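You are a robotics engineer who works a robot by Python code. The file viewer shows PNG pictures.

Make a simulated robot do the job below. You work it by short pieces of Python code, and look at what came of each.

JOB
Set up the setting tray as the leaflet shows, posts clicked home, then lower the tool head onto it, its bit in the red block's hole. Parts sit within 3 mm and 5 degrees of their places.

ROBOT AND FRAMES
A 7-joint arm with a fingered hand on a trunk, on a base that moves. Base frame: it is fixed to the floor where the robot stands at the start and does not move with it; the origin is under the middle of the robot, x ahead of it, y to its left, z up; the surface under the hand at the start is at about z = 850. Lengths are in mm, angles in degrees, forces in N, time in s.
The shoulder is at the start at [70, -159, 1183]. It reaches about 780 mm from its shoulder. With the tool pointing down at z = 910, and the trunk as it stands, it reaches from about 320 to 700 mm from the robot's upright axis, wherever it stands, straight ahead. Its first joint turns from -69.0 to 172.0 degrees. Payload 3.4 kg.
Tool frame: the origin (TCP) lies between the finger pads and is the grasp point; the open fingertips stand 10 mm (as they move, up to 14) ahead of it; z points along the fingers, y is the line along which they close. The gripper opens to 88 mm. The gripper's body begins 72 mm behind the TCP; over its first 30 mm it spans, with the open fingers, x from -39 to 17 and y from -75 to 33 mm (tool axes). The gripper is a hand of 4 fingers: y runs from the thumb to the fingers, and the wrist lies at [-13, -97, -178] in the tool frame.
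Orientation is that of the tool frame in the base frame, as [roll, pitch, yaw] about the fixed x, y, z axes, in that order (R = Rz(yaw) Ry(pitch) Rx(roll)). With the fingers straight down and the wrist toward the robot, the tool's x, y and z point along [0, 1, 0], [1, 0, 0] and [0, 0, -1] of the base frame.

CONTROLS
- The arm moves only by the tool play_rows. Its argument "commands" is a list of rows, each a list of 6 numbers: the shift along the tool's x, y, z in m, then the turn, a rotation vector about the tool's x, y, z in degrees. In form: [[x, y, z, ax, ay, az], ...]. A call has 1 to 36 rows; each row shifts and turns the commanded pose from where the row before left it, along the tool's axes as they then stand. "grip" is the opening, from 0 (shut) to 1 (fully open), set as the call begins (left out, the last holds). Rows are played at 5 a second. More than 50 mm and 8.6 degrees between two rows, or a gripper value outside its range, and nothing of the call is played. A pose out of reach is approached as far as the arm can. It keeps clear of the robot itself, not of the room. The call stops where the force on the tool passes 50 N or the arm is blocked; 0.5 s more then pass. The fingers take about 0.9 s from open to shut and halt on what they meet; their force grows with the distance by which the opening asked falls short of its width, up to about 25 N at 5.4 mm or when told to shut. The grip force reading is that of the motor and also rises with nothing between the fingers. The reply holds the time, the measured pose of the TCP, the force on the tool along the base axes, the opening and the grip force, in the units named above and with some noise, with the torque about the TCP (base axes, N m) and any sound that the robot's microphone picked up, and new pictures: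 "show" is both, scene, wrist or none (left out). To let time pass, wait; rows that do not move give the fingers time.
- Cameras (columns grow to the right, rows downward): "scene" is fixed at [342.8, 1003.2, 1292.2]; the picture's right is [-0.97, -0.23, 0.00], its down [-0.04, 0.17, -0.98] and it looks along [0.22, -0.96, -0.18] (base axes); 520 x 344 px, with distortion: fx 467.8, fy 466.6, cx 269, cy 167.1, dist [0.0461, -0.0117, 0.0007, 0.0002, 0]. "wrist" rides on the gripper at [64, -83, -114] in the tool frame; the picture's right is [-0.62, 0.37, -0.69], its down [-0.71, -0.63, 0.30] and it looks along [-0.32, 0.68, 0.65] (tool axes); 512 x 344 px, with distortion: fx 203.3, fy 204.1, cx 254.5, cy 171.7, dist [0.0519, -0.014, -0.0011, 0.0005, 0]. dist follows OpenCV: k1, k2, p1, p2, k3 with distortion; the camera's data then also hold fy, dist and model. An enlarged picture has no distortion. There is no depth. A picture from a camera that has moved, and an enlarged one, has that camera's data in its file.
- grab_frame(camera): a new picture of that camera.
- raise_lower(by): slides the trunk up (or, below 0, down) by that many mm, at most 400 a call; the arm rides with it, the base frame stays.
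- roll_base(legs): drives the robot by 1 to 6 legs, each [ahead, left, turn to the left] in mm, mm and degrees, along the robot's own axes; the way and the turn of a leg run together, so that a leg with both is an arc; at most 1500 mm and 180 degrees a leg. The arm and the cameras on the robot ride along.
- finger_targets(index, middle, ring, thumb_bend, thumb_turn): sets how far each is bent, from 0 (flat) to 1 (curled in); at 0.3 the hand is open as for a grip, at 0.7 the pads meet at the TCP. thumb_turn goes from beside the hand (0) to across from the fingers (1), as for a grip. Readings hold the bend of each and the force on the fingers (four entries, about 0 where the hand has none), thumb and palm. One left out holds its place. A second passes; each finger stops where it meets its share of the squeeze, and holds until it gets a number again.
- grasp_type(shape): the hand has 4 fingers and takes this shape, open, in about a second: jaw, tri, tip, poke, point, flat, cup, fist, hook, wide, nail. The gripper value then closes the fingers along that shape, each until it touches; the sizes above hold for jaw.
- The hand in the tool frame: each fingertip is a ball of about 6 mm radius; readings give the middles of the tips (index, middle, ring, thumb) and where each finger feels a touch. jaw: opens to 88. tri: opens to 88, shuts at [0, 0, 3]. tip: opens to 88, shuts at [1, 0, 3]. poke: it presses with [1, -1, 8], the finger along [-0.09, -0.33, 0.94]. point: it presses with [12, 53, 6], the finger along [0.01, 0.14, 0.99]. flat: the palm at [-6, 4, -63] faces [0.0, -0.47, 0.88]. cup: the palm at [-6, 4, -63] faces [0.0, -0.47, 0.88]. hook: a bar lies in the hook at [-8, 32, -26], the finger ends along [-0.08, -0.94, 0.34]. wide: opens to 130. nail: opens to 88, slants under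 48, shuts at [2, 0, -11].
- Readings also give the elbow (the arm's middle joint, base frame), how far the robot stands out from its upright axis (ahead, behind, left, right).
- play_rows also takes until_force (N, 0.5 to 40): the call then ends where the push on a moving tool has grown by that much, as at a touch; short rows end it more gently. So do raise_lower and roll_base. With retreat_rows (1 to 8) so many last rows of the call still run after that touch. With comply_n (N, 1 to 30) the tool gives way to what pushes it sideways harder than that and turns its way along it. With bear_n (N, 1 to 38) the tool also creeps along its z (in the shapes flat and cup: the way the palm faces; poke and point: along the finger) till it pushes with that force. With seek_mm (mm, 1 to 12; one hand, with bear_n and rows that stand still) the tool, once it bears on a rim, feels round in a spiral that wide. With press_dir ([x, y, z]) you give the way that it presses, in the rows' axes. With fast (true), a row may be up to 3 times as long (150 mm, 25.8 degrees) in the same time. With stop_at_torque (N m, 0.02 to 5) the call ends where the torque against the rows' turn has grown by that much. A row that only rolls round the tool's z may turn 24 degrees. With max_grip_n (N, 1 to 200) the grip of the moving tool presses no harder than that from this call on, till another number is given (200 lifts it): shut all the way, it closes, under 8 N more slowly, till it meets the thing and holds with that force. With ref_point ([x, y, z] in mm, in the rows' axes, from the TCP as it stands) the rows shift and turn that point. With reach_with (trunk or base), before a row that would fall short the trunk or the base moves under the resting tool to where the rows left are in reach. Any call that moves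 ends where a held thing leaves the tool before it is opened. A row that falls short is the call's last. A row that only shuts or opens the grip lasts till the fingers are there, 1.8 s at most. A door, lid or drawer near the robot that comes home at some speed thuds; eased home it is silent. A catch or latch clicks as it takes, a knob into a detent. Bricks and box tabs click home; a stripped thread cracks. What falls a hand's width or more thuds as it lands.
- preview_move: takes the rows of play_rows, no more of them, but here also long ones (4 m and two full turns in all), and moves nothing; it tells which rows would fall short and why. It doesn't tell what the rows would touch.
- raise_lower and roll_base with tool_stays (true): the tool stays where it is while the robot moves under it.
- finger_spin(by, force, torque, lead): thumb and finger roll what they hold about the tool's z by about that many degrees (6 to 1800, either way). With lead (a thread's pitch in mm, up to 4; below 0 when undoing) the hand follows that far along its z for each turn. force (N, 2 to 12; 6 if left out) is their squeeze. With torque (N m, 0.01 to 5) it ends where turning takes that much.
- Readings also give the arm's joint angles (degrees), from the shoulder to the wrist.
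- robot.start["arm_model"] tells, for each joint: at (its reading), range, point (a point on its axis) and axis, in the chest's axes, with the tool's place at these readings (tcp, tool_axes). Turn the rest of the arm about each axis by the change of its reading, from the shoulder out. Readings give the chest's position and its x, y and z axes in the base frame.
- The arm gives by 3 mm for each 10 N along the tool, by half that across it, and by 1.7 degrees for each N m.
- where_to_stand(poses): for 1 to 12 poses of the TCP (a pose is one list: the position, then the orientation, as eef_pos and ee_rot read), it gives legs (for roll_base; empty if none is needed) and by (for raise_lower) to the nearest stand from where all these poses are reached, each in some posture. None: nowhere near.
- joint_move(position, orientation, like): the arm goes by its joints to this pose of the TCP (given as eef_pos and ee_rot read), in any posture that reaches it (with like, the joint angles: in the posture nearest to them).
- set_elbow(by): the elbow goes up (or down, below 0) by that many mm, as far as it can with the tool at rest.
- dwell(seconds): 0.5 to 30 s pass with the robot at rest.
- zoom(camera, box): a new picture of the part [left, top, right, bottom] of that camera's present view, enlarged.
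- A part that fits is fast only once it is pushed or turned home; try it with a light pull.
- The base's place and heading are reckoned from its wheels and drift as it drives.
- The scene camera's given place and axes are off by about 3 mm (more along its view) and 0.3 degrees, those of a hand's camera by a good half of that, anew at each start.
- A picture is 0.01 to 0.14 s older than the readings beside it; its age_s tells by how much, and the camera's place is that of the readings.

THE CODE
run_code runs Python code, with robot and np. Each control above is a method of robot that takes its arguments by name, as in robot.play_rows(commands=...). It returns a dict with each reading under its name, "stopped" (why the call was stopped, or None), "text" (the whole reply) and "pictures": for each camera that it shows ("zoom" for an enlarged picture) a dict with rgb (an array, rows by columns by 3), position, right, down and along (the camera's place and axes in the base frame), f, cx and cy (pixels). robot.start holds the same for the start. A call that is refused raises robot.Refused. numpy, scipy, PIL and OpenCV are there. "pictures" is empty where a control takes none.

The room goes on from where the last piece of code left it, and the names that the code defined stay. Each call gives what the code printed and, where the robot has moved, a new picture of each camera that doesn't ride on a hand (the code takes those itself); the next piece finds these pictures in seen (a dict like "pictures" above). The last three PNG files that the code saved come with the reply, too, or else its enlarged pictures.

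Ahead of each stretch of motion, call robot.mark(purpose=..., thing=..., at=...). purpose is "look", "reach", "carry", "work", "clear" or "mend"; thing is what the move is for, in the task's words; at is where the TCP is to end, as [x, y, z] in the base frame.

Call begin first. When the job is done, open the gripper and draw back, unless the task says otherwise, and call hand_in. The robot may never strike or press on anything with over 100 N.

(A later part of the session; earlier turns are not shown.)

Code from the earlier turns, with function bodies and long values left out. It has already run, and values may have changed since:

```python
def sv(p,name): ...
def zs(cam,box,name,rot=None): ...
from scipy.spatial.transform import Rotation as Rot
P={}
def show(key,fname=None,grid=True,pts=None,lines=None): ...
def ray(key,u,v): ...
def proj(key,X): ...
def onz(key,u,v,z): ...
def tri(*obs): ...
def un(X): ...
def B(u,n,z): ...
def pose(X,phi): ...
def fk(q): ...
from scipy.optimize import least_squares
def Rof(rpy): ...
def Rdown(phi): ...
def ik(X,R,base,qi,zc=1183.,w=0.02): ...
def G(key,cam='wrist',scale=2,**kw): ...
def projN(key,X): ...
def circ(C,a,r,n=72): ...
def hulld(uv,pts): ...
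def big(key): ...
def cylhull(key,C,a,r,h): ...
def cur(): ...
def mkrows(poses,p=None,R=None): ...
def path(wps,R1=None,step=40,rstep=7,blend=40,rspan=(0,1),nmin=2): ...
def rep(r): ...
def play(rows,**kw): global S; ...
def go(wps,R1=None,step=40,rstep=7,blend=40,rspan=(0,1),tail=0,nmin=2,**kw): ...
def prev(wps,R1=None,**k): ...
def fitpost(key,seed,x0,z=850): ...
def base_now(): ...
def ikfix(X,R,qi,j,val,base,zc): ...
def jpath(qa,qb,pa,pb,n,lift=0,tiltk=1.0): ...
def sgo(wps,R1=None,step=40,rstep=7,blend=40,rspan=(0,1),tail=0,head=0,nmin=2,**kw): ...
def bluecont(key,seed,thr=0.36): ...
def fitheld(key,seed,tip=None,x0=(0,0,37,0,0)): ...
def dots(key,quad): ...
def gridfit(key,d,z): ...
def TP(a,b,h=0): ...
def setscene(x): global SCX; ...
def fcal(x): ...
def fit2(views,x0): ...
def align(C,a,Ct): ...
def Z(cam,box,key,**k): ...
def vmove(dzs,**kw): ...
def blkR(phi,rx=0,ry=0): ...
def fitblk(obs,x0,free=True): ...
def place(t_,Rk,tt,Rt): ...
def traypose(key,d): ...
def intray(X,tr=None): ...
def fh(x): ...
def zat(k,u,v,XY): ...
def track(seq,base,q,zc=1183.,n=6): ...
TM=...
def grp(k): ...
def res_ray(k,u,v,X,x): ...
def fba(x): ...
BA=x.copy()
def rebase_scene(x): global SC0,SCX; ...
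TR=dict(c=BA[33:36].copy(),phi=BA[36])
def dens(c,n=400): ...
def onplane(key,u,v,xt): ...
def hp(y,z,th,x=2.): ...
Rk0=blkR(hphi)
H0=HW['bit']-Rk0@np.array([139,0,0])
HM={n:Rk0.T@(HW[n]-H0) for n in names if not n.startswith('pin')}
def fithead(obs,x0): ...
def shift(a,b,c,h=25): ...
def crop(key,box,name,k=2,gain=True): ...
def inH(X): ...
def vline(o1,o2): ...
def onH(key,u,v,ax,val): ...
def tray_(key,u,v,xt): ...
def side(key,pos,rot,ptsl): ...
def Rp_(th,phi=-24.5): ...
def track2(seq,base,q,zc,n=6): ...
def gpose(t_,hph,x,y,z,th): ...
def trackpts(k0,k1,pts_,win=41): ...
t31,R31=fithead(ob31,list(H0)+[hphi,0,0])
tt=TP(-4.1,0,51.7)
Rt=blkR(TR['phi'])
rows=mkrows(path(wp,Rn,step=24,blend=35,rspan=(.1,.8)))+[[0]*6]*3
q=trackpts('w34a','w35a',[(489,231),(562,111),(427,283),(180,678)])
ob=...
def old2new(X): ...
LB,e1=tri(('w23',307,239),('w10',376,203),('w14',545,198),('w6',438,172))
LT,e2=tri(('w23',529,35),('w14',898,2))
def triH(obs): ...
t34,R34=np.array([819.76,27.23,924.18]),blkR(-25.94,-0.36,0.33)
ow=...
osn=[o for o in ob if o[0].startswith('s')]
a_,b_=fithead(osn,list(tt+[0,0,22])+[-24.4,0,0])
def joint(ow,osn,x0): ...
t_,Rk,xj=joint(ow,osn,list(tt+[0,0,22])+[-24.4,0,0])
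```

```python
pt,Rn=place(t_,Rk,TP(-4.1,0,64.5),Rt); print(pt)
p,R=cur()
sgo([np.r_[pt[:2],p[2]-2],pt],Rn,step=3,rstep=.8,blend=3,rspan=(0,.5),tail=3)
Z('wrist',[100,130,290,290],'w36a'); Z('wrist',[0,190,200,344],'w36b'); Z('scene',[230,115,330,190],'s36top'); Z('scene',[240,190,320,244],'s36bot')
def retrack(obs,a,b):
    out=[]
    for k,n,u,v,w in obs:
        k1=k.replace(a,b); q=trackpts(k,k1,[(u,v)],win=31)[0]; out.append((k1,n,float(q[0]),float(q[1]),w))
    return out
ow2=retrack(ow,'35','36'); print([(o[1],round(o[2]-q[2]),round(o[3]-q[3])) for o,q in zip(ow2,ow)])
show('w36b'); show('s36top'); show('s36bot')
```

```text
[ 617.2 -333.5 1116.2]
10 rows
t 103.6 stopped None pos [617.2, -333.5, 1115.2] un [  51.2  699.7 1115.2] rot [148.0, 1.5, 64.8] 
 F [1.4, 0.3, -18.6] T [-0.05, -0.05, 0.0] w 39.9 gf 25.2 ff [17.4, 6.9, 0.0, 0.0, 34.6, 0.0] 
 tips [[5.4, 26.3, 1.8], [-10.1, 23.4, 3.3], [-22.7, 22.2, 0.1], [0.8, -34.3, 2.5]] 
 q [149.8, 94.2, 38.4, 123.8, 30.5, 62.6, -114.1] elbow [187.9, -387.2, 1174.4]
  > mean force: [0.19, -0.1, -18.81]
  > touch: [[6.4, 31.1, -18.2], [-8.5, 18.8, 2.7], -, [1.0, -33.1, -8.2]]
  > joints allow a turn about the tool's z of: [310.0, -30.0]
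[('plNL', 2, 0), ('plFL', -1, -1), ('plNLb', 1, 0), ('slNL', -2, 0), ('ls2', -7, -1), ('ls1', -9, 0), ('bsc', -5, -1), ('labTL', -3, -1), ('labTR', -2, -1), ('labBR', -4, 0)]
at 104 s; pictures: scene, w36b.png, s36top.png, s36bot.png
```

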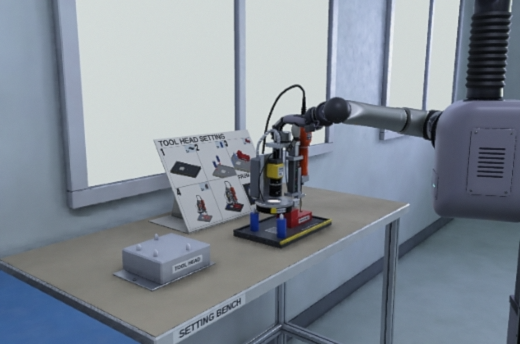

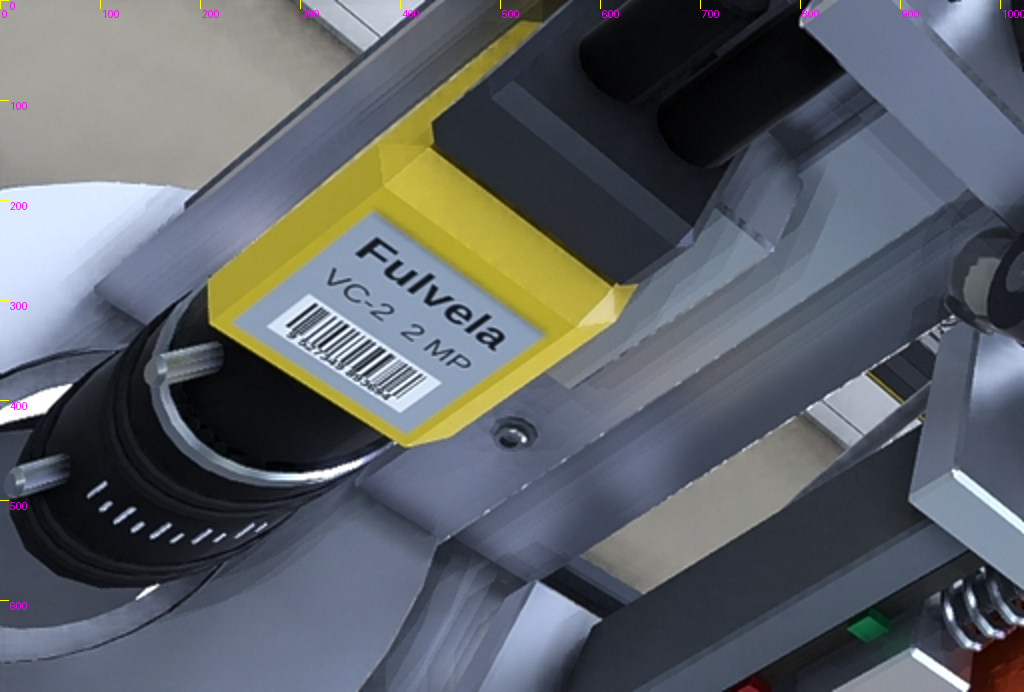

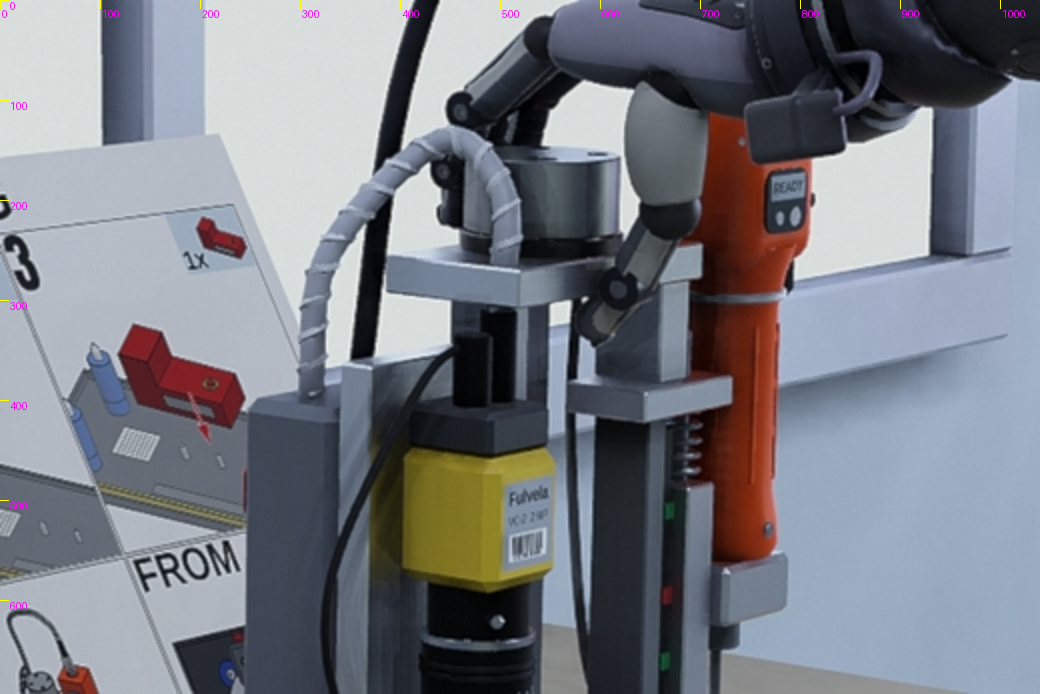

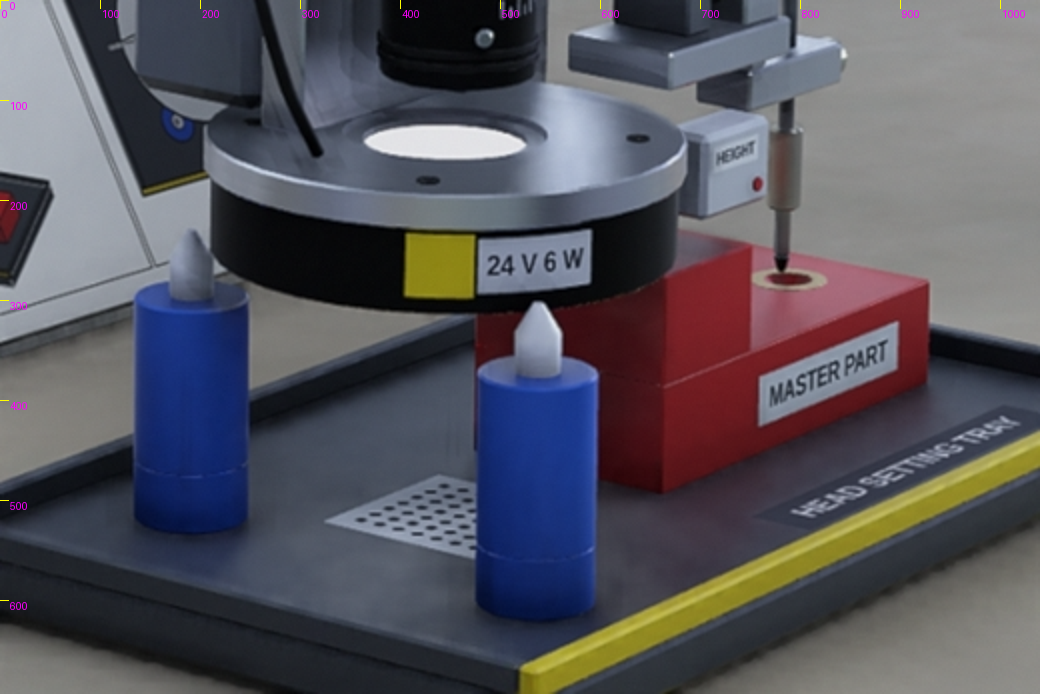

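```python
os2=[('s36bot','sc1',427,180,1),('s36bot','sc2',638,138,1),('s36bot','led',758,184,1),('s36bot','bit',781,269,1),('s36bot','ls1',484,38,1),('s36top','ls2',497,622,1),('s36top','plNL',518,269,1),('s36top','plFL',386,258,1),('s36top','slNL',644,394,1),('s36top','osc',768,529,1)]
t_,Rk,xj=joint(ow2,os2,list(TP(-4,0,64))+[-24.4,0,0])
```

```text
[622.14, -280.12, 926.56, -24.24, 0.1, 0.42, -0.77, -0.77, -0.98, 0.08, -0.05, -0.06, -0.31, -0.06] rms 0.7388368411578882
origin [-6.2 -0.4 64.1] bit [132.5   0.1  28.9]
at 104 s; pictures: none, as the robot has not moved
```

```python
p,R=cur(); robot.mark(purpose='carry',thing='tool head',at=[float(p[0]-1),float(p[1]-2),float(p[2]-13)])
dv=Rt@np.array([2.2,-0.3,0]); Rn=Rot.from_euler('z',-0.35,degrees=True).as_matrix()@R
ps=[(p+dv*.6+[0,0,-.3],Rn),(p+dv+[0,0,-1],Rn)]+[(p+dv+[0,0,-z],Rn) for z in (2.5,4,6,8,10,12,14,16,18,20)]
play(mkrows(ps),until_force=13)
Z('wrist',[100,130,290,290],'w37a'); Z('wrist',[0,190,200,344],'w37b'); Z('scene',[230,115,330,190],'s37top'); Z('scene',[240,190,320,244],'s37bot'); show('s37top'); show('s37bot')
```

```text
t 106.6 stopped stopped in row 12: the force on the tool changed by as much as was asked; the commanded pose now lies on the row's line, as far along as the tool got pos [614.7, -334.6, 1103.7] un [  53.2  697.8 1103.7] rot [148.2, 1.5, 64.2] 
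 F [0.9, 0.7, -12.6] T [-0.06, -0.03, -0.01] w 39.9 gf 24.8 ff [18.6, 8.0, 0.1, 0.0, 33.1, 0.0] 
 tips [[5.3, 26.9, 2.0], [-10.1, 23.4, 3.3], [-22.7, 22.2, 0.1], [1.2, -31.8, 2.1]] 
 q [148.8, 95.0, 37.5, 124.0, 28.6, 62.3, -112.9] elbow [184.8, -388.0, 1168.1]
  > touch: [[6.7, 32.4, -18.9], [-8.6, 20.1, 3.4], -, [1.1, -32.0, -7.6]]
  > joints allow a turn about the tool's z of: [310.0, -30.0]
  > stopped in row 12: the force on the tool changed by as much as was asked; the commanded pose now lies on the row's line, as far along as the tool got
at 107 s; pictures: scene, w37b.png, s37top.png, s37bot.png
```

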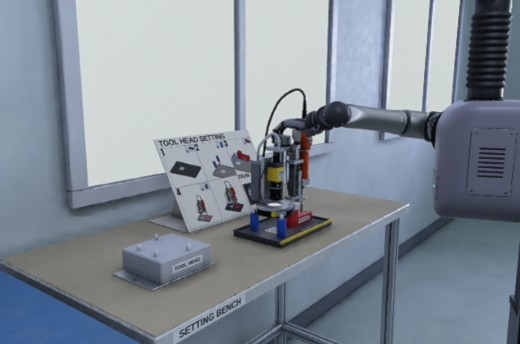

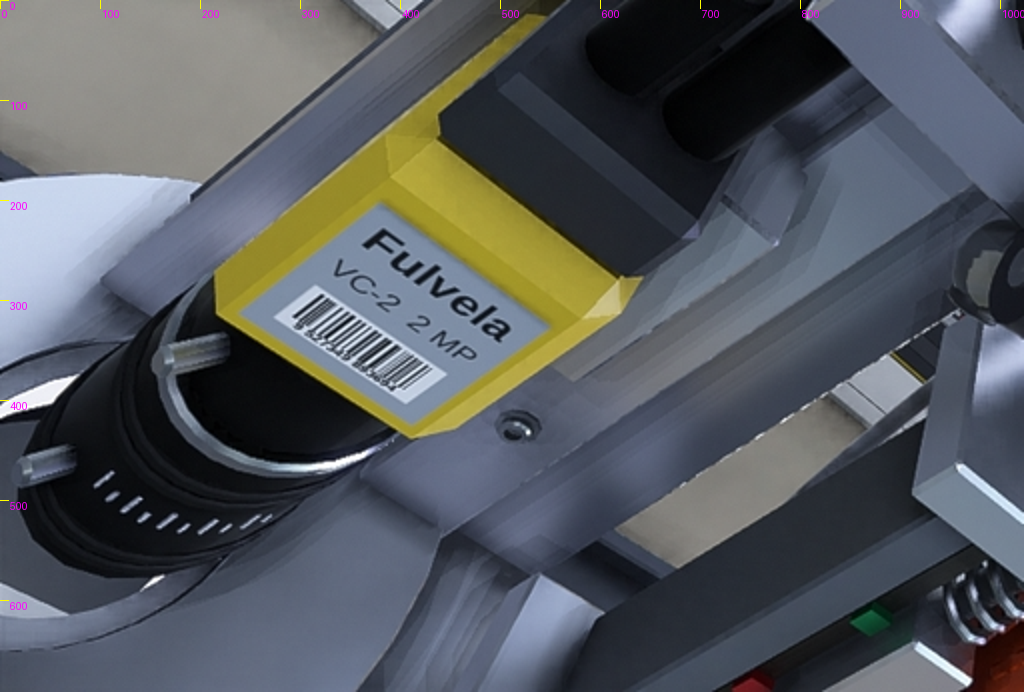

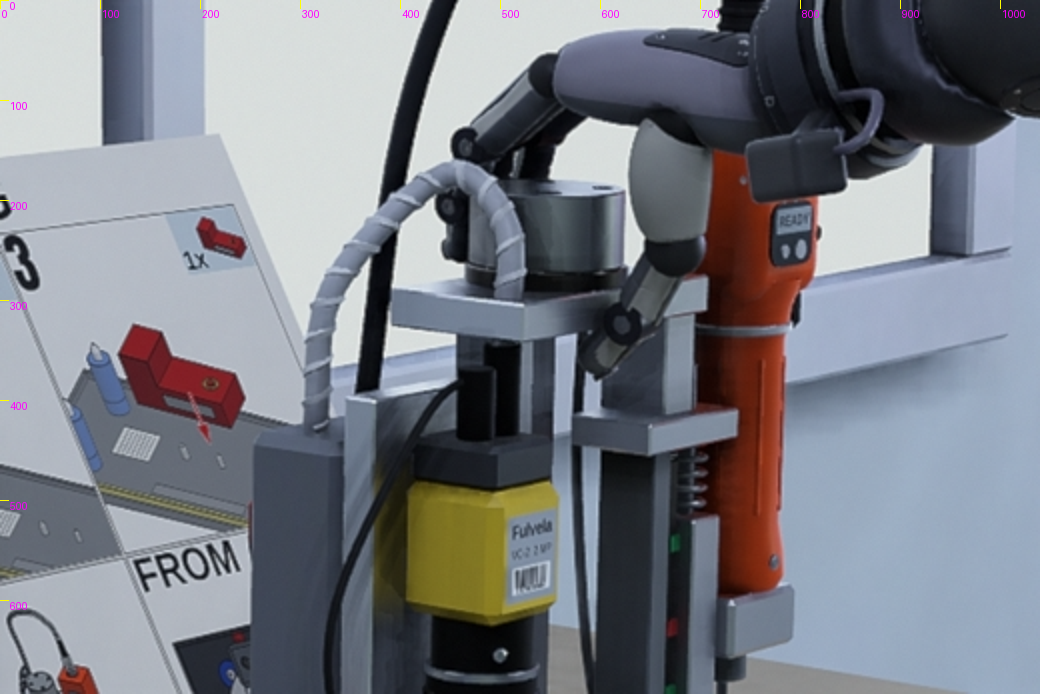

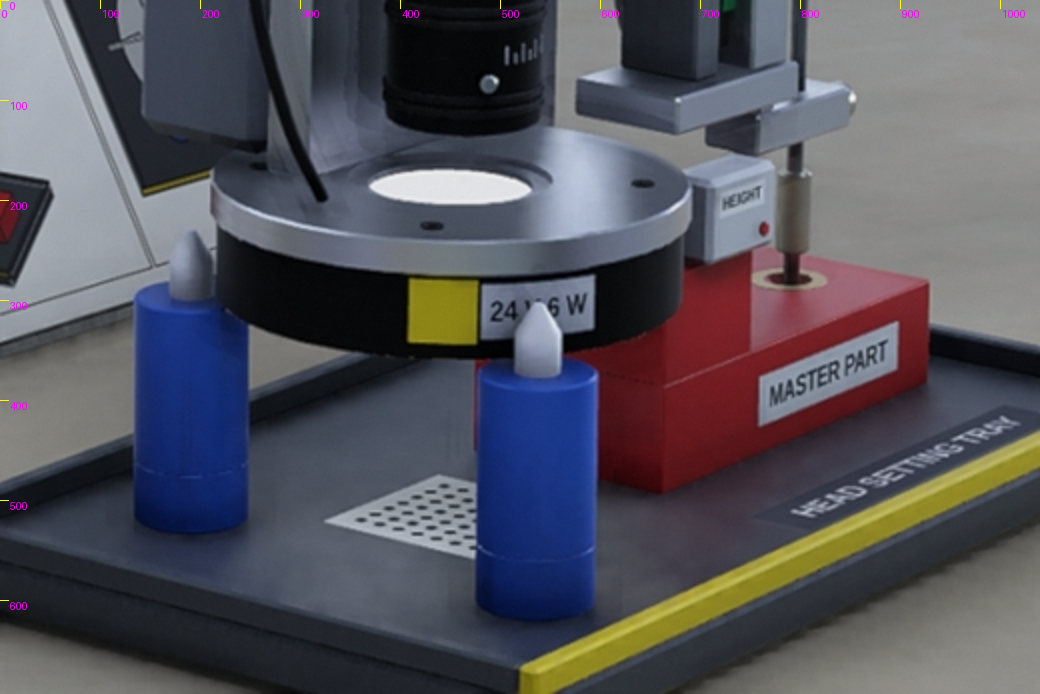

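```python
ow3=retrack(ow2,'36','37')
os3=[('s37bot','sc1',431,226,1),('s37bot','sc2',643,184,1),('s37bot','led',764,229,1),('s37bot','ls1',489,84,1),('s37top','ls2',501,655,1),('s37top','plNL',523,303,1),('s37top','plFL',392,290,1),('s37top','slNL',650,427,1),('s37top','osc',774,562,1)]
t_,Rk,xj=joint(ow3,os3,list(TP(-4,0,52))+[-24.4,0,0])
vmove([-1.5,-3,-4.5,-5.5,-5.5,-5.5,-5.5])
Z('scene',[240,190,320,244],'s38bot')
for c in [(215,113),(321,92),(382,114),(396,95),(270,260)]: print(c,np.round(np.array(shift(P['s38bot']['rgb'],P['s37bot']['rgb'],c,20)[0])/2.2,2))
```

```text
[620.88, -280.45, 916.14, -24.83, 0.05, 0.65, -0.71, -0.4, -1.11, 0.16, -0.05, -0.06, -0.3, -0.07] rms 0.7086960540533552
origin [-5.4 -1.4 53.7] bit [133.2  -2.4  17.9]
t 108.1 stopped None pos [614.2, -334.7, 1102.7] un [  53.5  697.4 1102.7] rot [148.1, 1.3, 64.3] 
 F [2.1, -0.8, -3.0] T [0.1, 0.11, -0.08] w 40.1 gf 25.7 ff [20.8, 8.7, 0.1, 0.0, 28.7, 0.0] 
 tips [[5.9, 25.5, 2.0], [-9.9, 23.3, 2.9], [-22.7, 22.2, 0.1], [1.2, -31.8, 2.1]] 
 q [148.6, 95.0, 37.3, 124.0, 28.1, 62.0, -112.4] elbow [184.8, -388.0, 1168.1]
  > mean force: [2.78, -0.74, -3.88]
  > touch: [[6.9, 32.2, -20.2], [-8.6, 19.5, 2.2], -, [0.5, -31.3, -8.2]]
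  > joints allow a turn about the tool's z of: [310.0, -30.0]
(215, 113) [-0.   0.5]
(321, 92) [-0.   0.5]
(382, 114) [0.1 0.1]
(396, 95) [-0.  0.]
(270, 260) [-0.1 -0.1]
at 108 s; pictures: scene, s38bot.png
```

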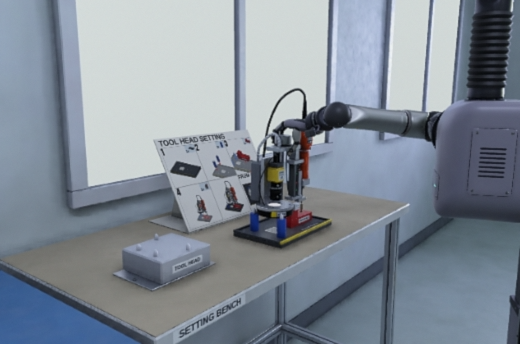

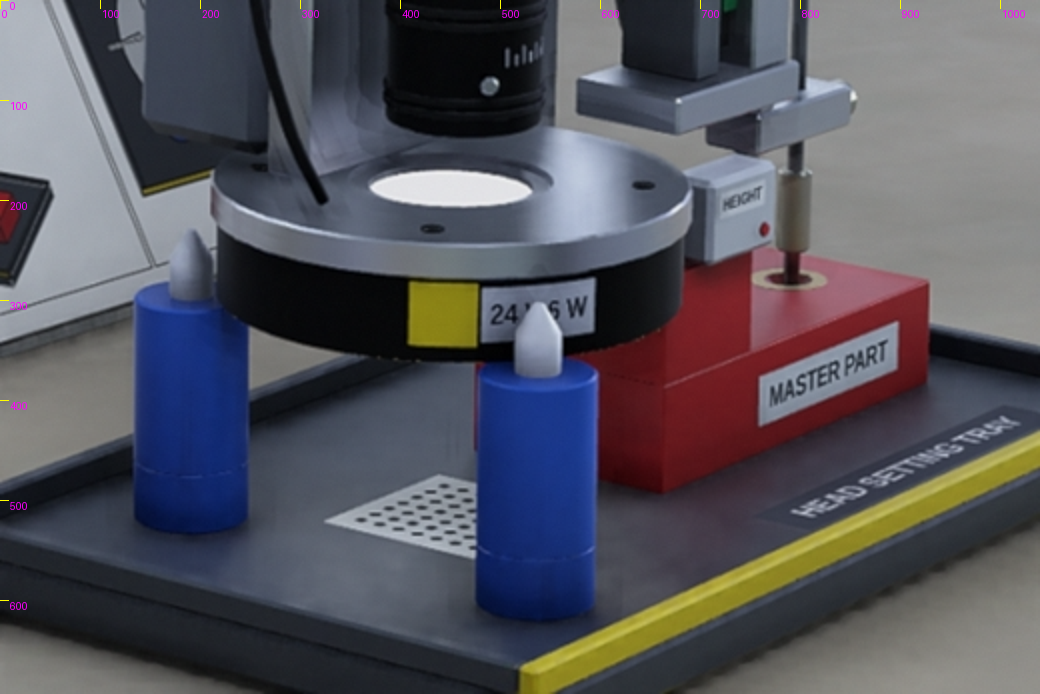

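```python
Z('scene',[250,198,296,222],'s38z')
show('s38z',lines=[circ(TP(-4.1,0,51.7),[0,0,1],51),circ(TP(-37.5,47.8,51.7),[0,0,1],12.75),circ(TP(-37.5,-47.8,51.7),[0,0,1],12.75)],fname='a.png'); show('s38z',grid=False)
```

```text
at 108 s; pictures: a.png, s38z.png
```

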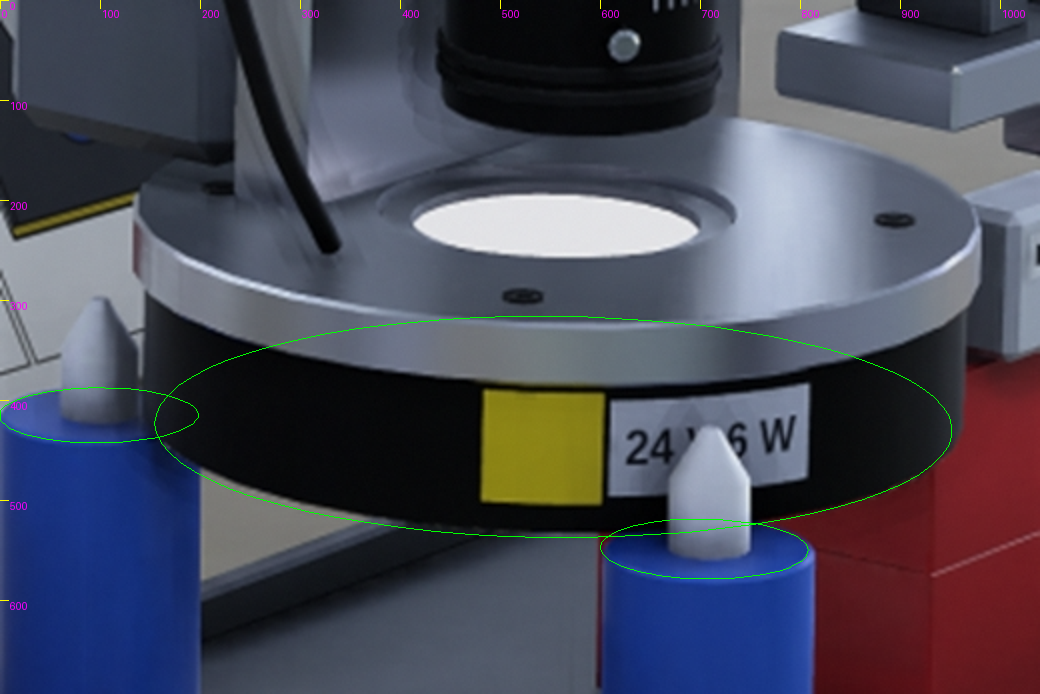

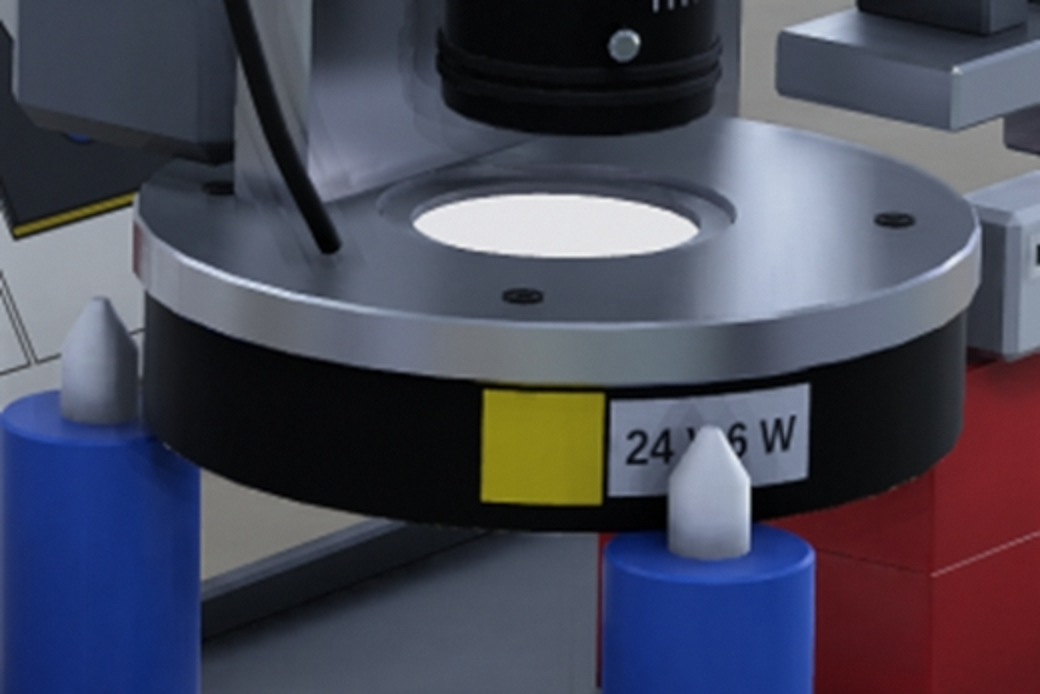

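```python
tH=TP(-4.1,0,52.5); hph=TR['phi']; HB=lambda x,y,z: tH+blkR(hph)@np.array([x,y,z])
robot.mark(purpose='clear',thing='tool head',at=[float(v) for v in HB(0,-125,245)])
play([[0]*6]*3,grip=1.0)
p,R=cur(); c=blkR(hph).T@(p-tH); print('tcp in head',c)
Z('scene',[240,190,320,244],'s39bot')
for c_ in [(215,113),(321,92),(382,114),(396,95),(270,260)]: print(c_,np.round(np.array(shift(P['s39bot']['rgb'],P['s38bot']['rgb'],c_,20)[0])/2.2,2))
wp=[HB(c[0],11,214),HB(c[0]-3,-75,222),HB(0,-125,245)]
ps=path(wp,Rp_(20,hph),step=18,blend=14,rspan=(.6,1))
for X,Rr in ps:
    tp=(np.array([[5,50,2],[-9,50,3],[-23,50,0],[0,-50,1],[0,-47,-17]])@Rr.T+X-tH)@blkR(hph)
    rr=np.linalg.norm(tp[:3,:2]-[51.7,13.6],axis=1)-24; df=np.hypot(np.maximum(rr,0),np.maximum(tp[:3,2]-221,0)).min()-6.5
    print(blkR(hph).T@(X-tH),'fingers-flange',round(df,1),'thumb',tp[3,1:])
rows=mkrows(ps); print(robot.preview_move(commands=rows)['text'])
```

```text
t 112.1 stopped None pos [614.2, -335.1, 1102.6] un [  53.9  697.6 1102.6] rot [148.2, 1.8, 64.2] 
 F [-0.9, -0.3, -0.9] T [0.02, 0.03, -0.03] w 82.1 gf 0.1 ff [0.0, 0.0, 0.0, 0.1, 0.0, 0.1] 
 tips [[5.5, 48.3, 3.5], [-10.3, 49.6, 2.8], [-22.8, 49.4, -0.4], [-0.5, -51.0, 1.6]] 
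 q [148.5, 94.8, 37.3, 123.7, 28.1, 61.9, -112.6] elbow [185.9, -386.3, 1170.4]
  > mean force: [0.81, -0.1, -2.15]
  > joints allow a turn about the tool's z of: [310.0, -30.0]
tcp in head [ 51.2  15.1 187.7]
(215, 113) [-0.   0.4]
(321, 92) [ 0.1 -0. ]
(382, 114) [ 0.1 -0.1]
(396, 95) [-0.  -0.2]
(270, 260) [-0.2 -0.1]
[ 51.2  14.5 191.8] fingers-flange 14.3 thumb [-27.5 164.6]
[ 51.2  12.2 204.2] fingers-flange 13.6 thumb [-29.8 177. ]
[ 50.8   0.3 214.8] fingers-flange 12.9 thumb [-41.7 187.6]
[ 50.3 -16.4 216.5] fingers-flange 13.1 thumb [-58.3 189.4]
[ 49.7 -33.1 218.1] fingers-flange 14.7 thumb [-75.  190.9]
[ 49.1 -49.7 219.7] fingers-flange 16.2 thumb [-91.7 192.5]
[ 48.2 -66.4 221.3] fingers-flange 21.0 thumb [-108.4  194.2]
[ 41.8 -81.3 225. ] fingers-flange 31.2 thumb [-123.9  198.9]
[ 30.9 -92.9 230.2] fingers-flange 41.9 thumb [-136.7  206.2]
[  19.9 -104.4  235.5] fingers-flange 54.2 thumb [-149.3  213.5]
[   8.8 -115.8  240.8] fingers-flange 66.3 thumb [-161.8  221. ]
[   2.2 -122.7  243.9] fingers-flange 73.8 thumb [-169.2  225.5]
[   0. -125.  245.] fingers-flange 76.4 thumb [-171.6  227. ]
would fall short: row 10 (row 10: joint 4 at its end (1 is at the shoulder); short by 18.0 mm and 3.0 degrees; the last pose is in reach with the trunk moved by -50.0 mm; with reach_with the robot looks for a place from which the rows are in reach)
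fingertips at the last pose, as now bent (base frame): [[553.0, -246.0, 1168.0], [548.0, -260.0, 1168.0], [541.0, -272.0, 1171.0], [465.0, -212.0, 1135.0]]
at 112 s; pictures: scene, s39bot.png
```

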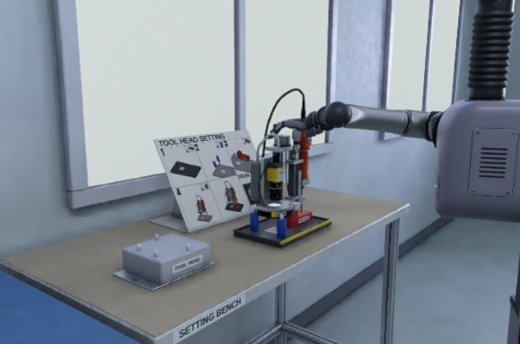

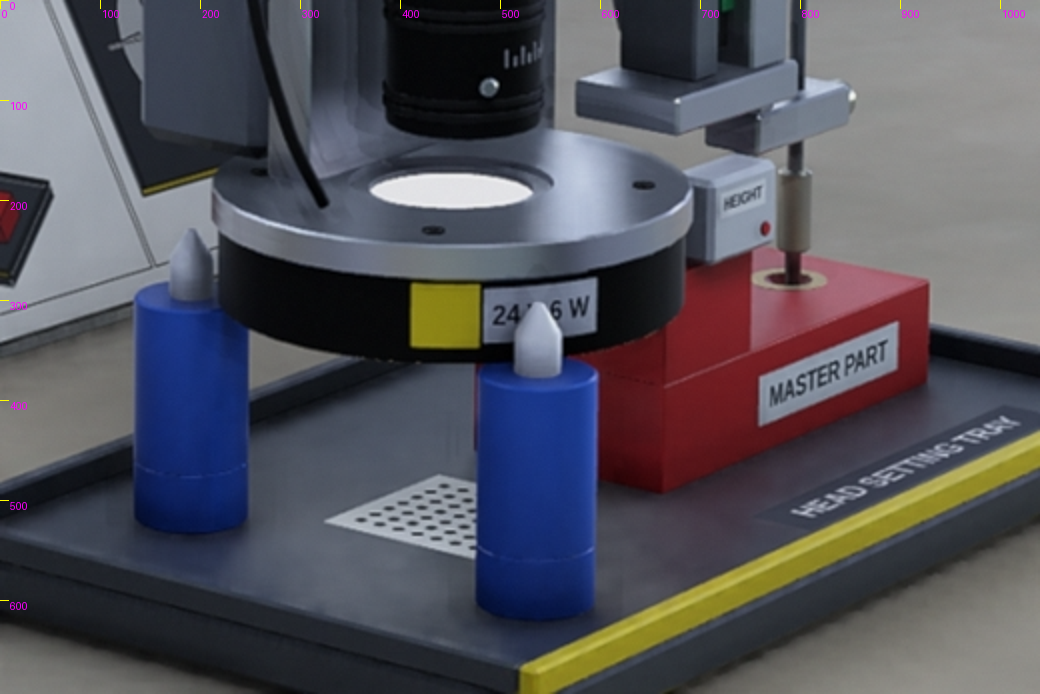

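```python
wp=[HB(c[0],11,214),HB(c[0]-2,-55,223),HB(40,-140,262)]
ps=path(wp,Rp_(0,hph),step=20,blend=14,rspan=(.36,1)); worst=1e9
for X,Rr in ps:
    tp=(np.array([[5,50,2],[-9,50,3],[-23,50,0]])@Rr.T+X-tH)@blkR(hph)
    rr=np.linalg.norm(tp[:,:2]-[51.7,13.6],axis=1)-24; worst=min(worst,np.hypot(np.maximum(rr,0),np.maximum(tp[:,2]-221,0)).min()-6.5)
rows=mkrows(ps); t=robot.preview_move(commands=rows)['text']; print(worst,t)
if t.startswith('every') and worst>9:
    robot.mark(purpose='clear',thing='tool head',at=[float(v) for v in wp[-1]])
    play(rows); r=G('w40'); Z('scene',[225,75,345,255],'s40'); Z('wrist',[110,130,260,250],'w40z')
```

```text
12.988331182436006 every row is in reach
fingertips at the last pose, as now bent (base frame): [[525.0, -277.0, 1168.0], [519.0, -292.0, 1168.0], [514.0, -303.0, 1171.0], [431.0, -241.0, 1170.0]]
t 115.0 stopped None pos [478.2, -262.0, 1170.3] un [  43.   543.6 1170.3] rot [179.8, -0.2, 65.7] 
 F [-0.4, 0.3, -0.1] T [0.01, 0.02, 0.02] w 82.1 gf 0.0 ff [0.0, 0.0, 0.1, 0.1, 0.0, 0.1] 
 tips [[5.3, 47.5, 2.5], [-10.3, 49.6, 2.8], [-22.8, 49.4, -0.4], [-0.5, -51.0, 1.6]] 
 q [157.5, 92.5, 60.5, 130.0, 80.0, 101.6, -124.6] elbow [186.5, -384.6, 1194.2]
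  > joints allow a turn about the tool's z of: [300.0, -40.0]
at 115 s; pictures: scene, w40.png, s40.png, w40z.png
```

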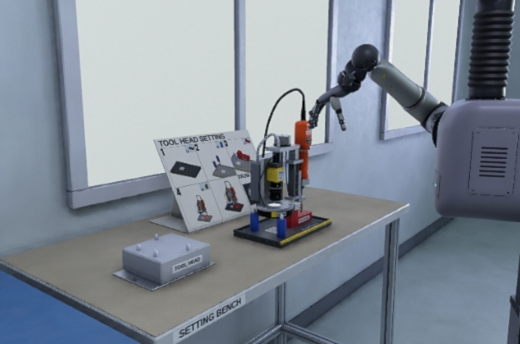

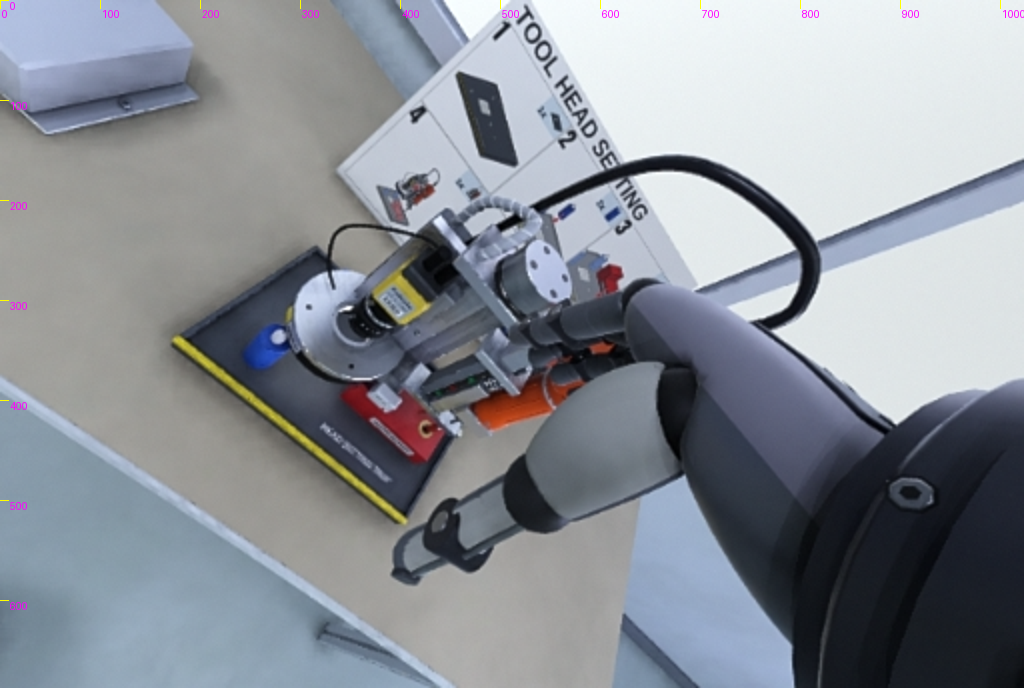

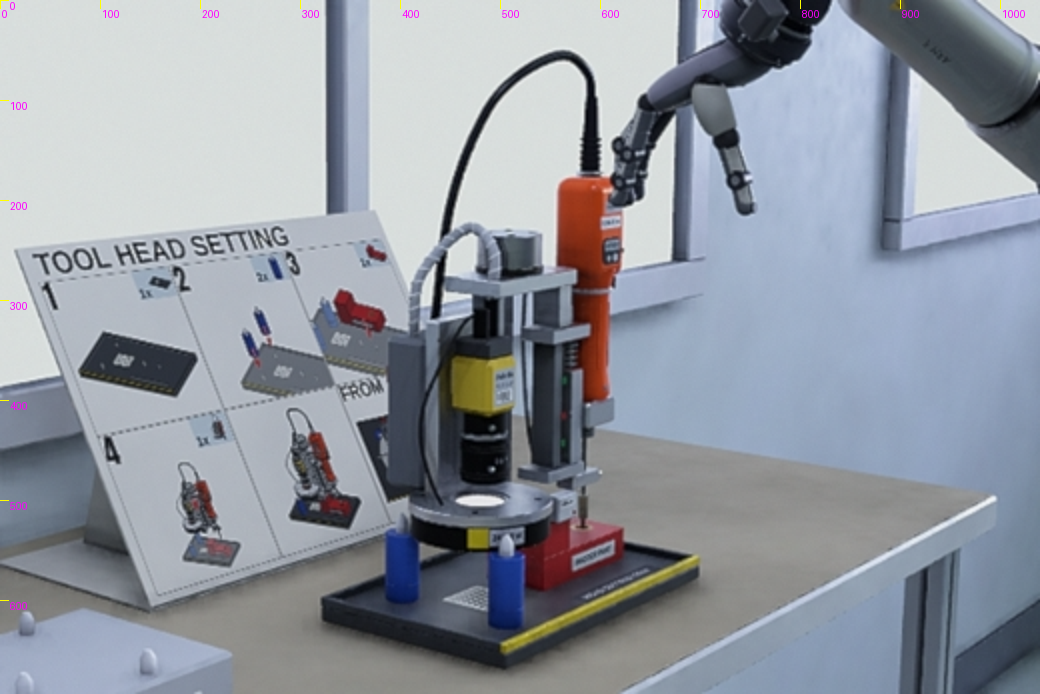

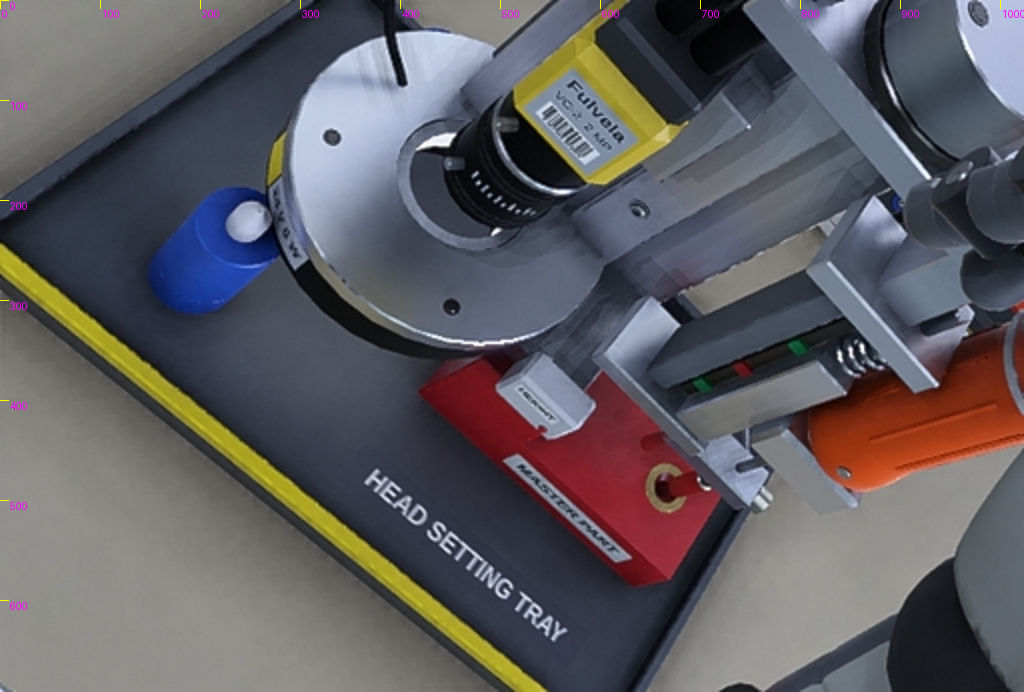

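```python
Z('scene',[240,190,320,244],'s40bot'); Z('scene',[230,115,330,190],'s40top'); Z('wrist',[195,195,235,232],'w40bit')
osf=retrack([o for o in os3],'37','40')
owf=[('w40z','sc1',331,136,1),('w40z','sc2',451,307,1),('w40z','led',541,429,1),('w40z','osc',844,473,1),('w40z','bsc',639,209,1),('w40z','ls1',448,163,1),('w40z','slNL',826,261,1),('w40z','fA',979,12,1)]
twf=[('w40z','botLF',417,392),('w40z','hole',665,488),('w40z','tipN',259,213),('w40z','lowRF',672,579),('w40z','botRF',635,586)]+[('s40bot',n,u,v) for n,(u,v) in dict(hole=(790,280),tipN=(538,302),tipF=(191,230),sqFL=(325,521),botLF=(661,493),lowRF=(928,281)).items()]
def ff(x):
    Rk=blkR(*x[3:6]); e=[]
    for k,X,u,v in [(k,x[:3]+Rk@HM[n],u,v) for k,n,u,v,w in owf+osf]+[(k,TP(*TM[n]),u,v) for k,n,u,v in twf]:
        o,d=ray(k,u,v)
        if k[0]=='w': o=o+x[6:9]; d=Rot.from_rotvec(np.radians(x[9:12])).apply(d)
        else: o=o+x[12]*P[k]['right']+x[13]*P[k]['down']
        q=X-o; q-=d*(q@d); e+=[q@P[k]['right']/.4,q@P[k]['down']/.4]
    return np.r_[e,x[6:9]/2,x[9:12]/.3]
s=least_squares(ff,list(tH)+[-24.4,0,0]+[0]*8); x=s.x
print('head off its place (mm)',intray(x[:3])-[-4.1,0,51.7],'yaw',round(x[3]-TR['phi'],2),'tilt',x[4:6],'bit',intray(x[:3]+blkR(*x[3:6])@HM['bit']),'rms',s.fun.std()*.4)
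show('s40bot',grid=False); show('w40bit',grid=False)
```

```text
head off its place (mm) [ 0.8 -0.2  0.8] yaw -0.46 tilt [-0.2  0.1] bit [135.6  -1.5  18. ] rms 0.35936169437178433
at 115 s; pictures: s40top.png, s40bot.png, w40bit.png
```

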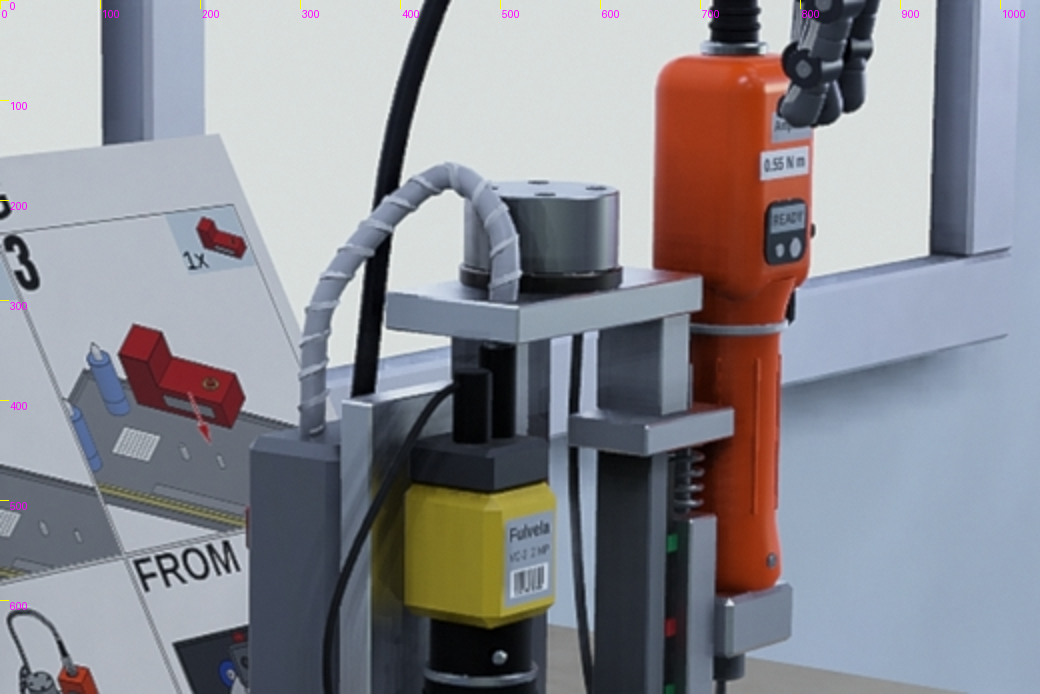

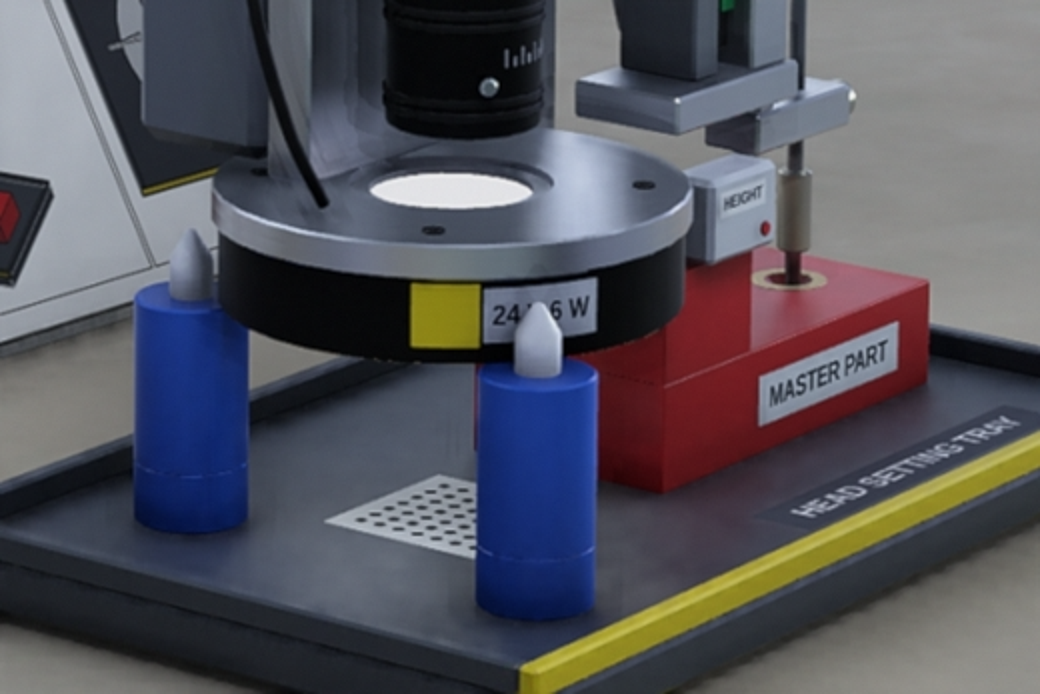

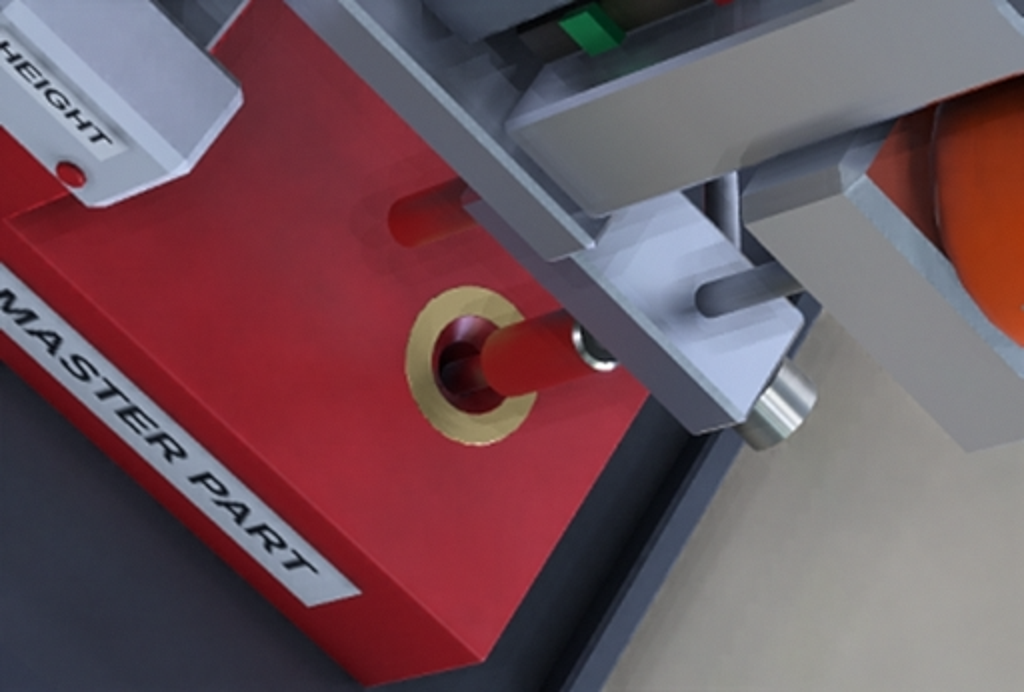

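Request:
hand_in()

```text
Handed in.
```

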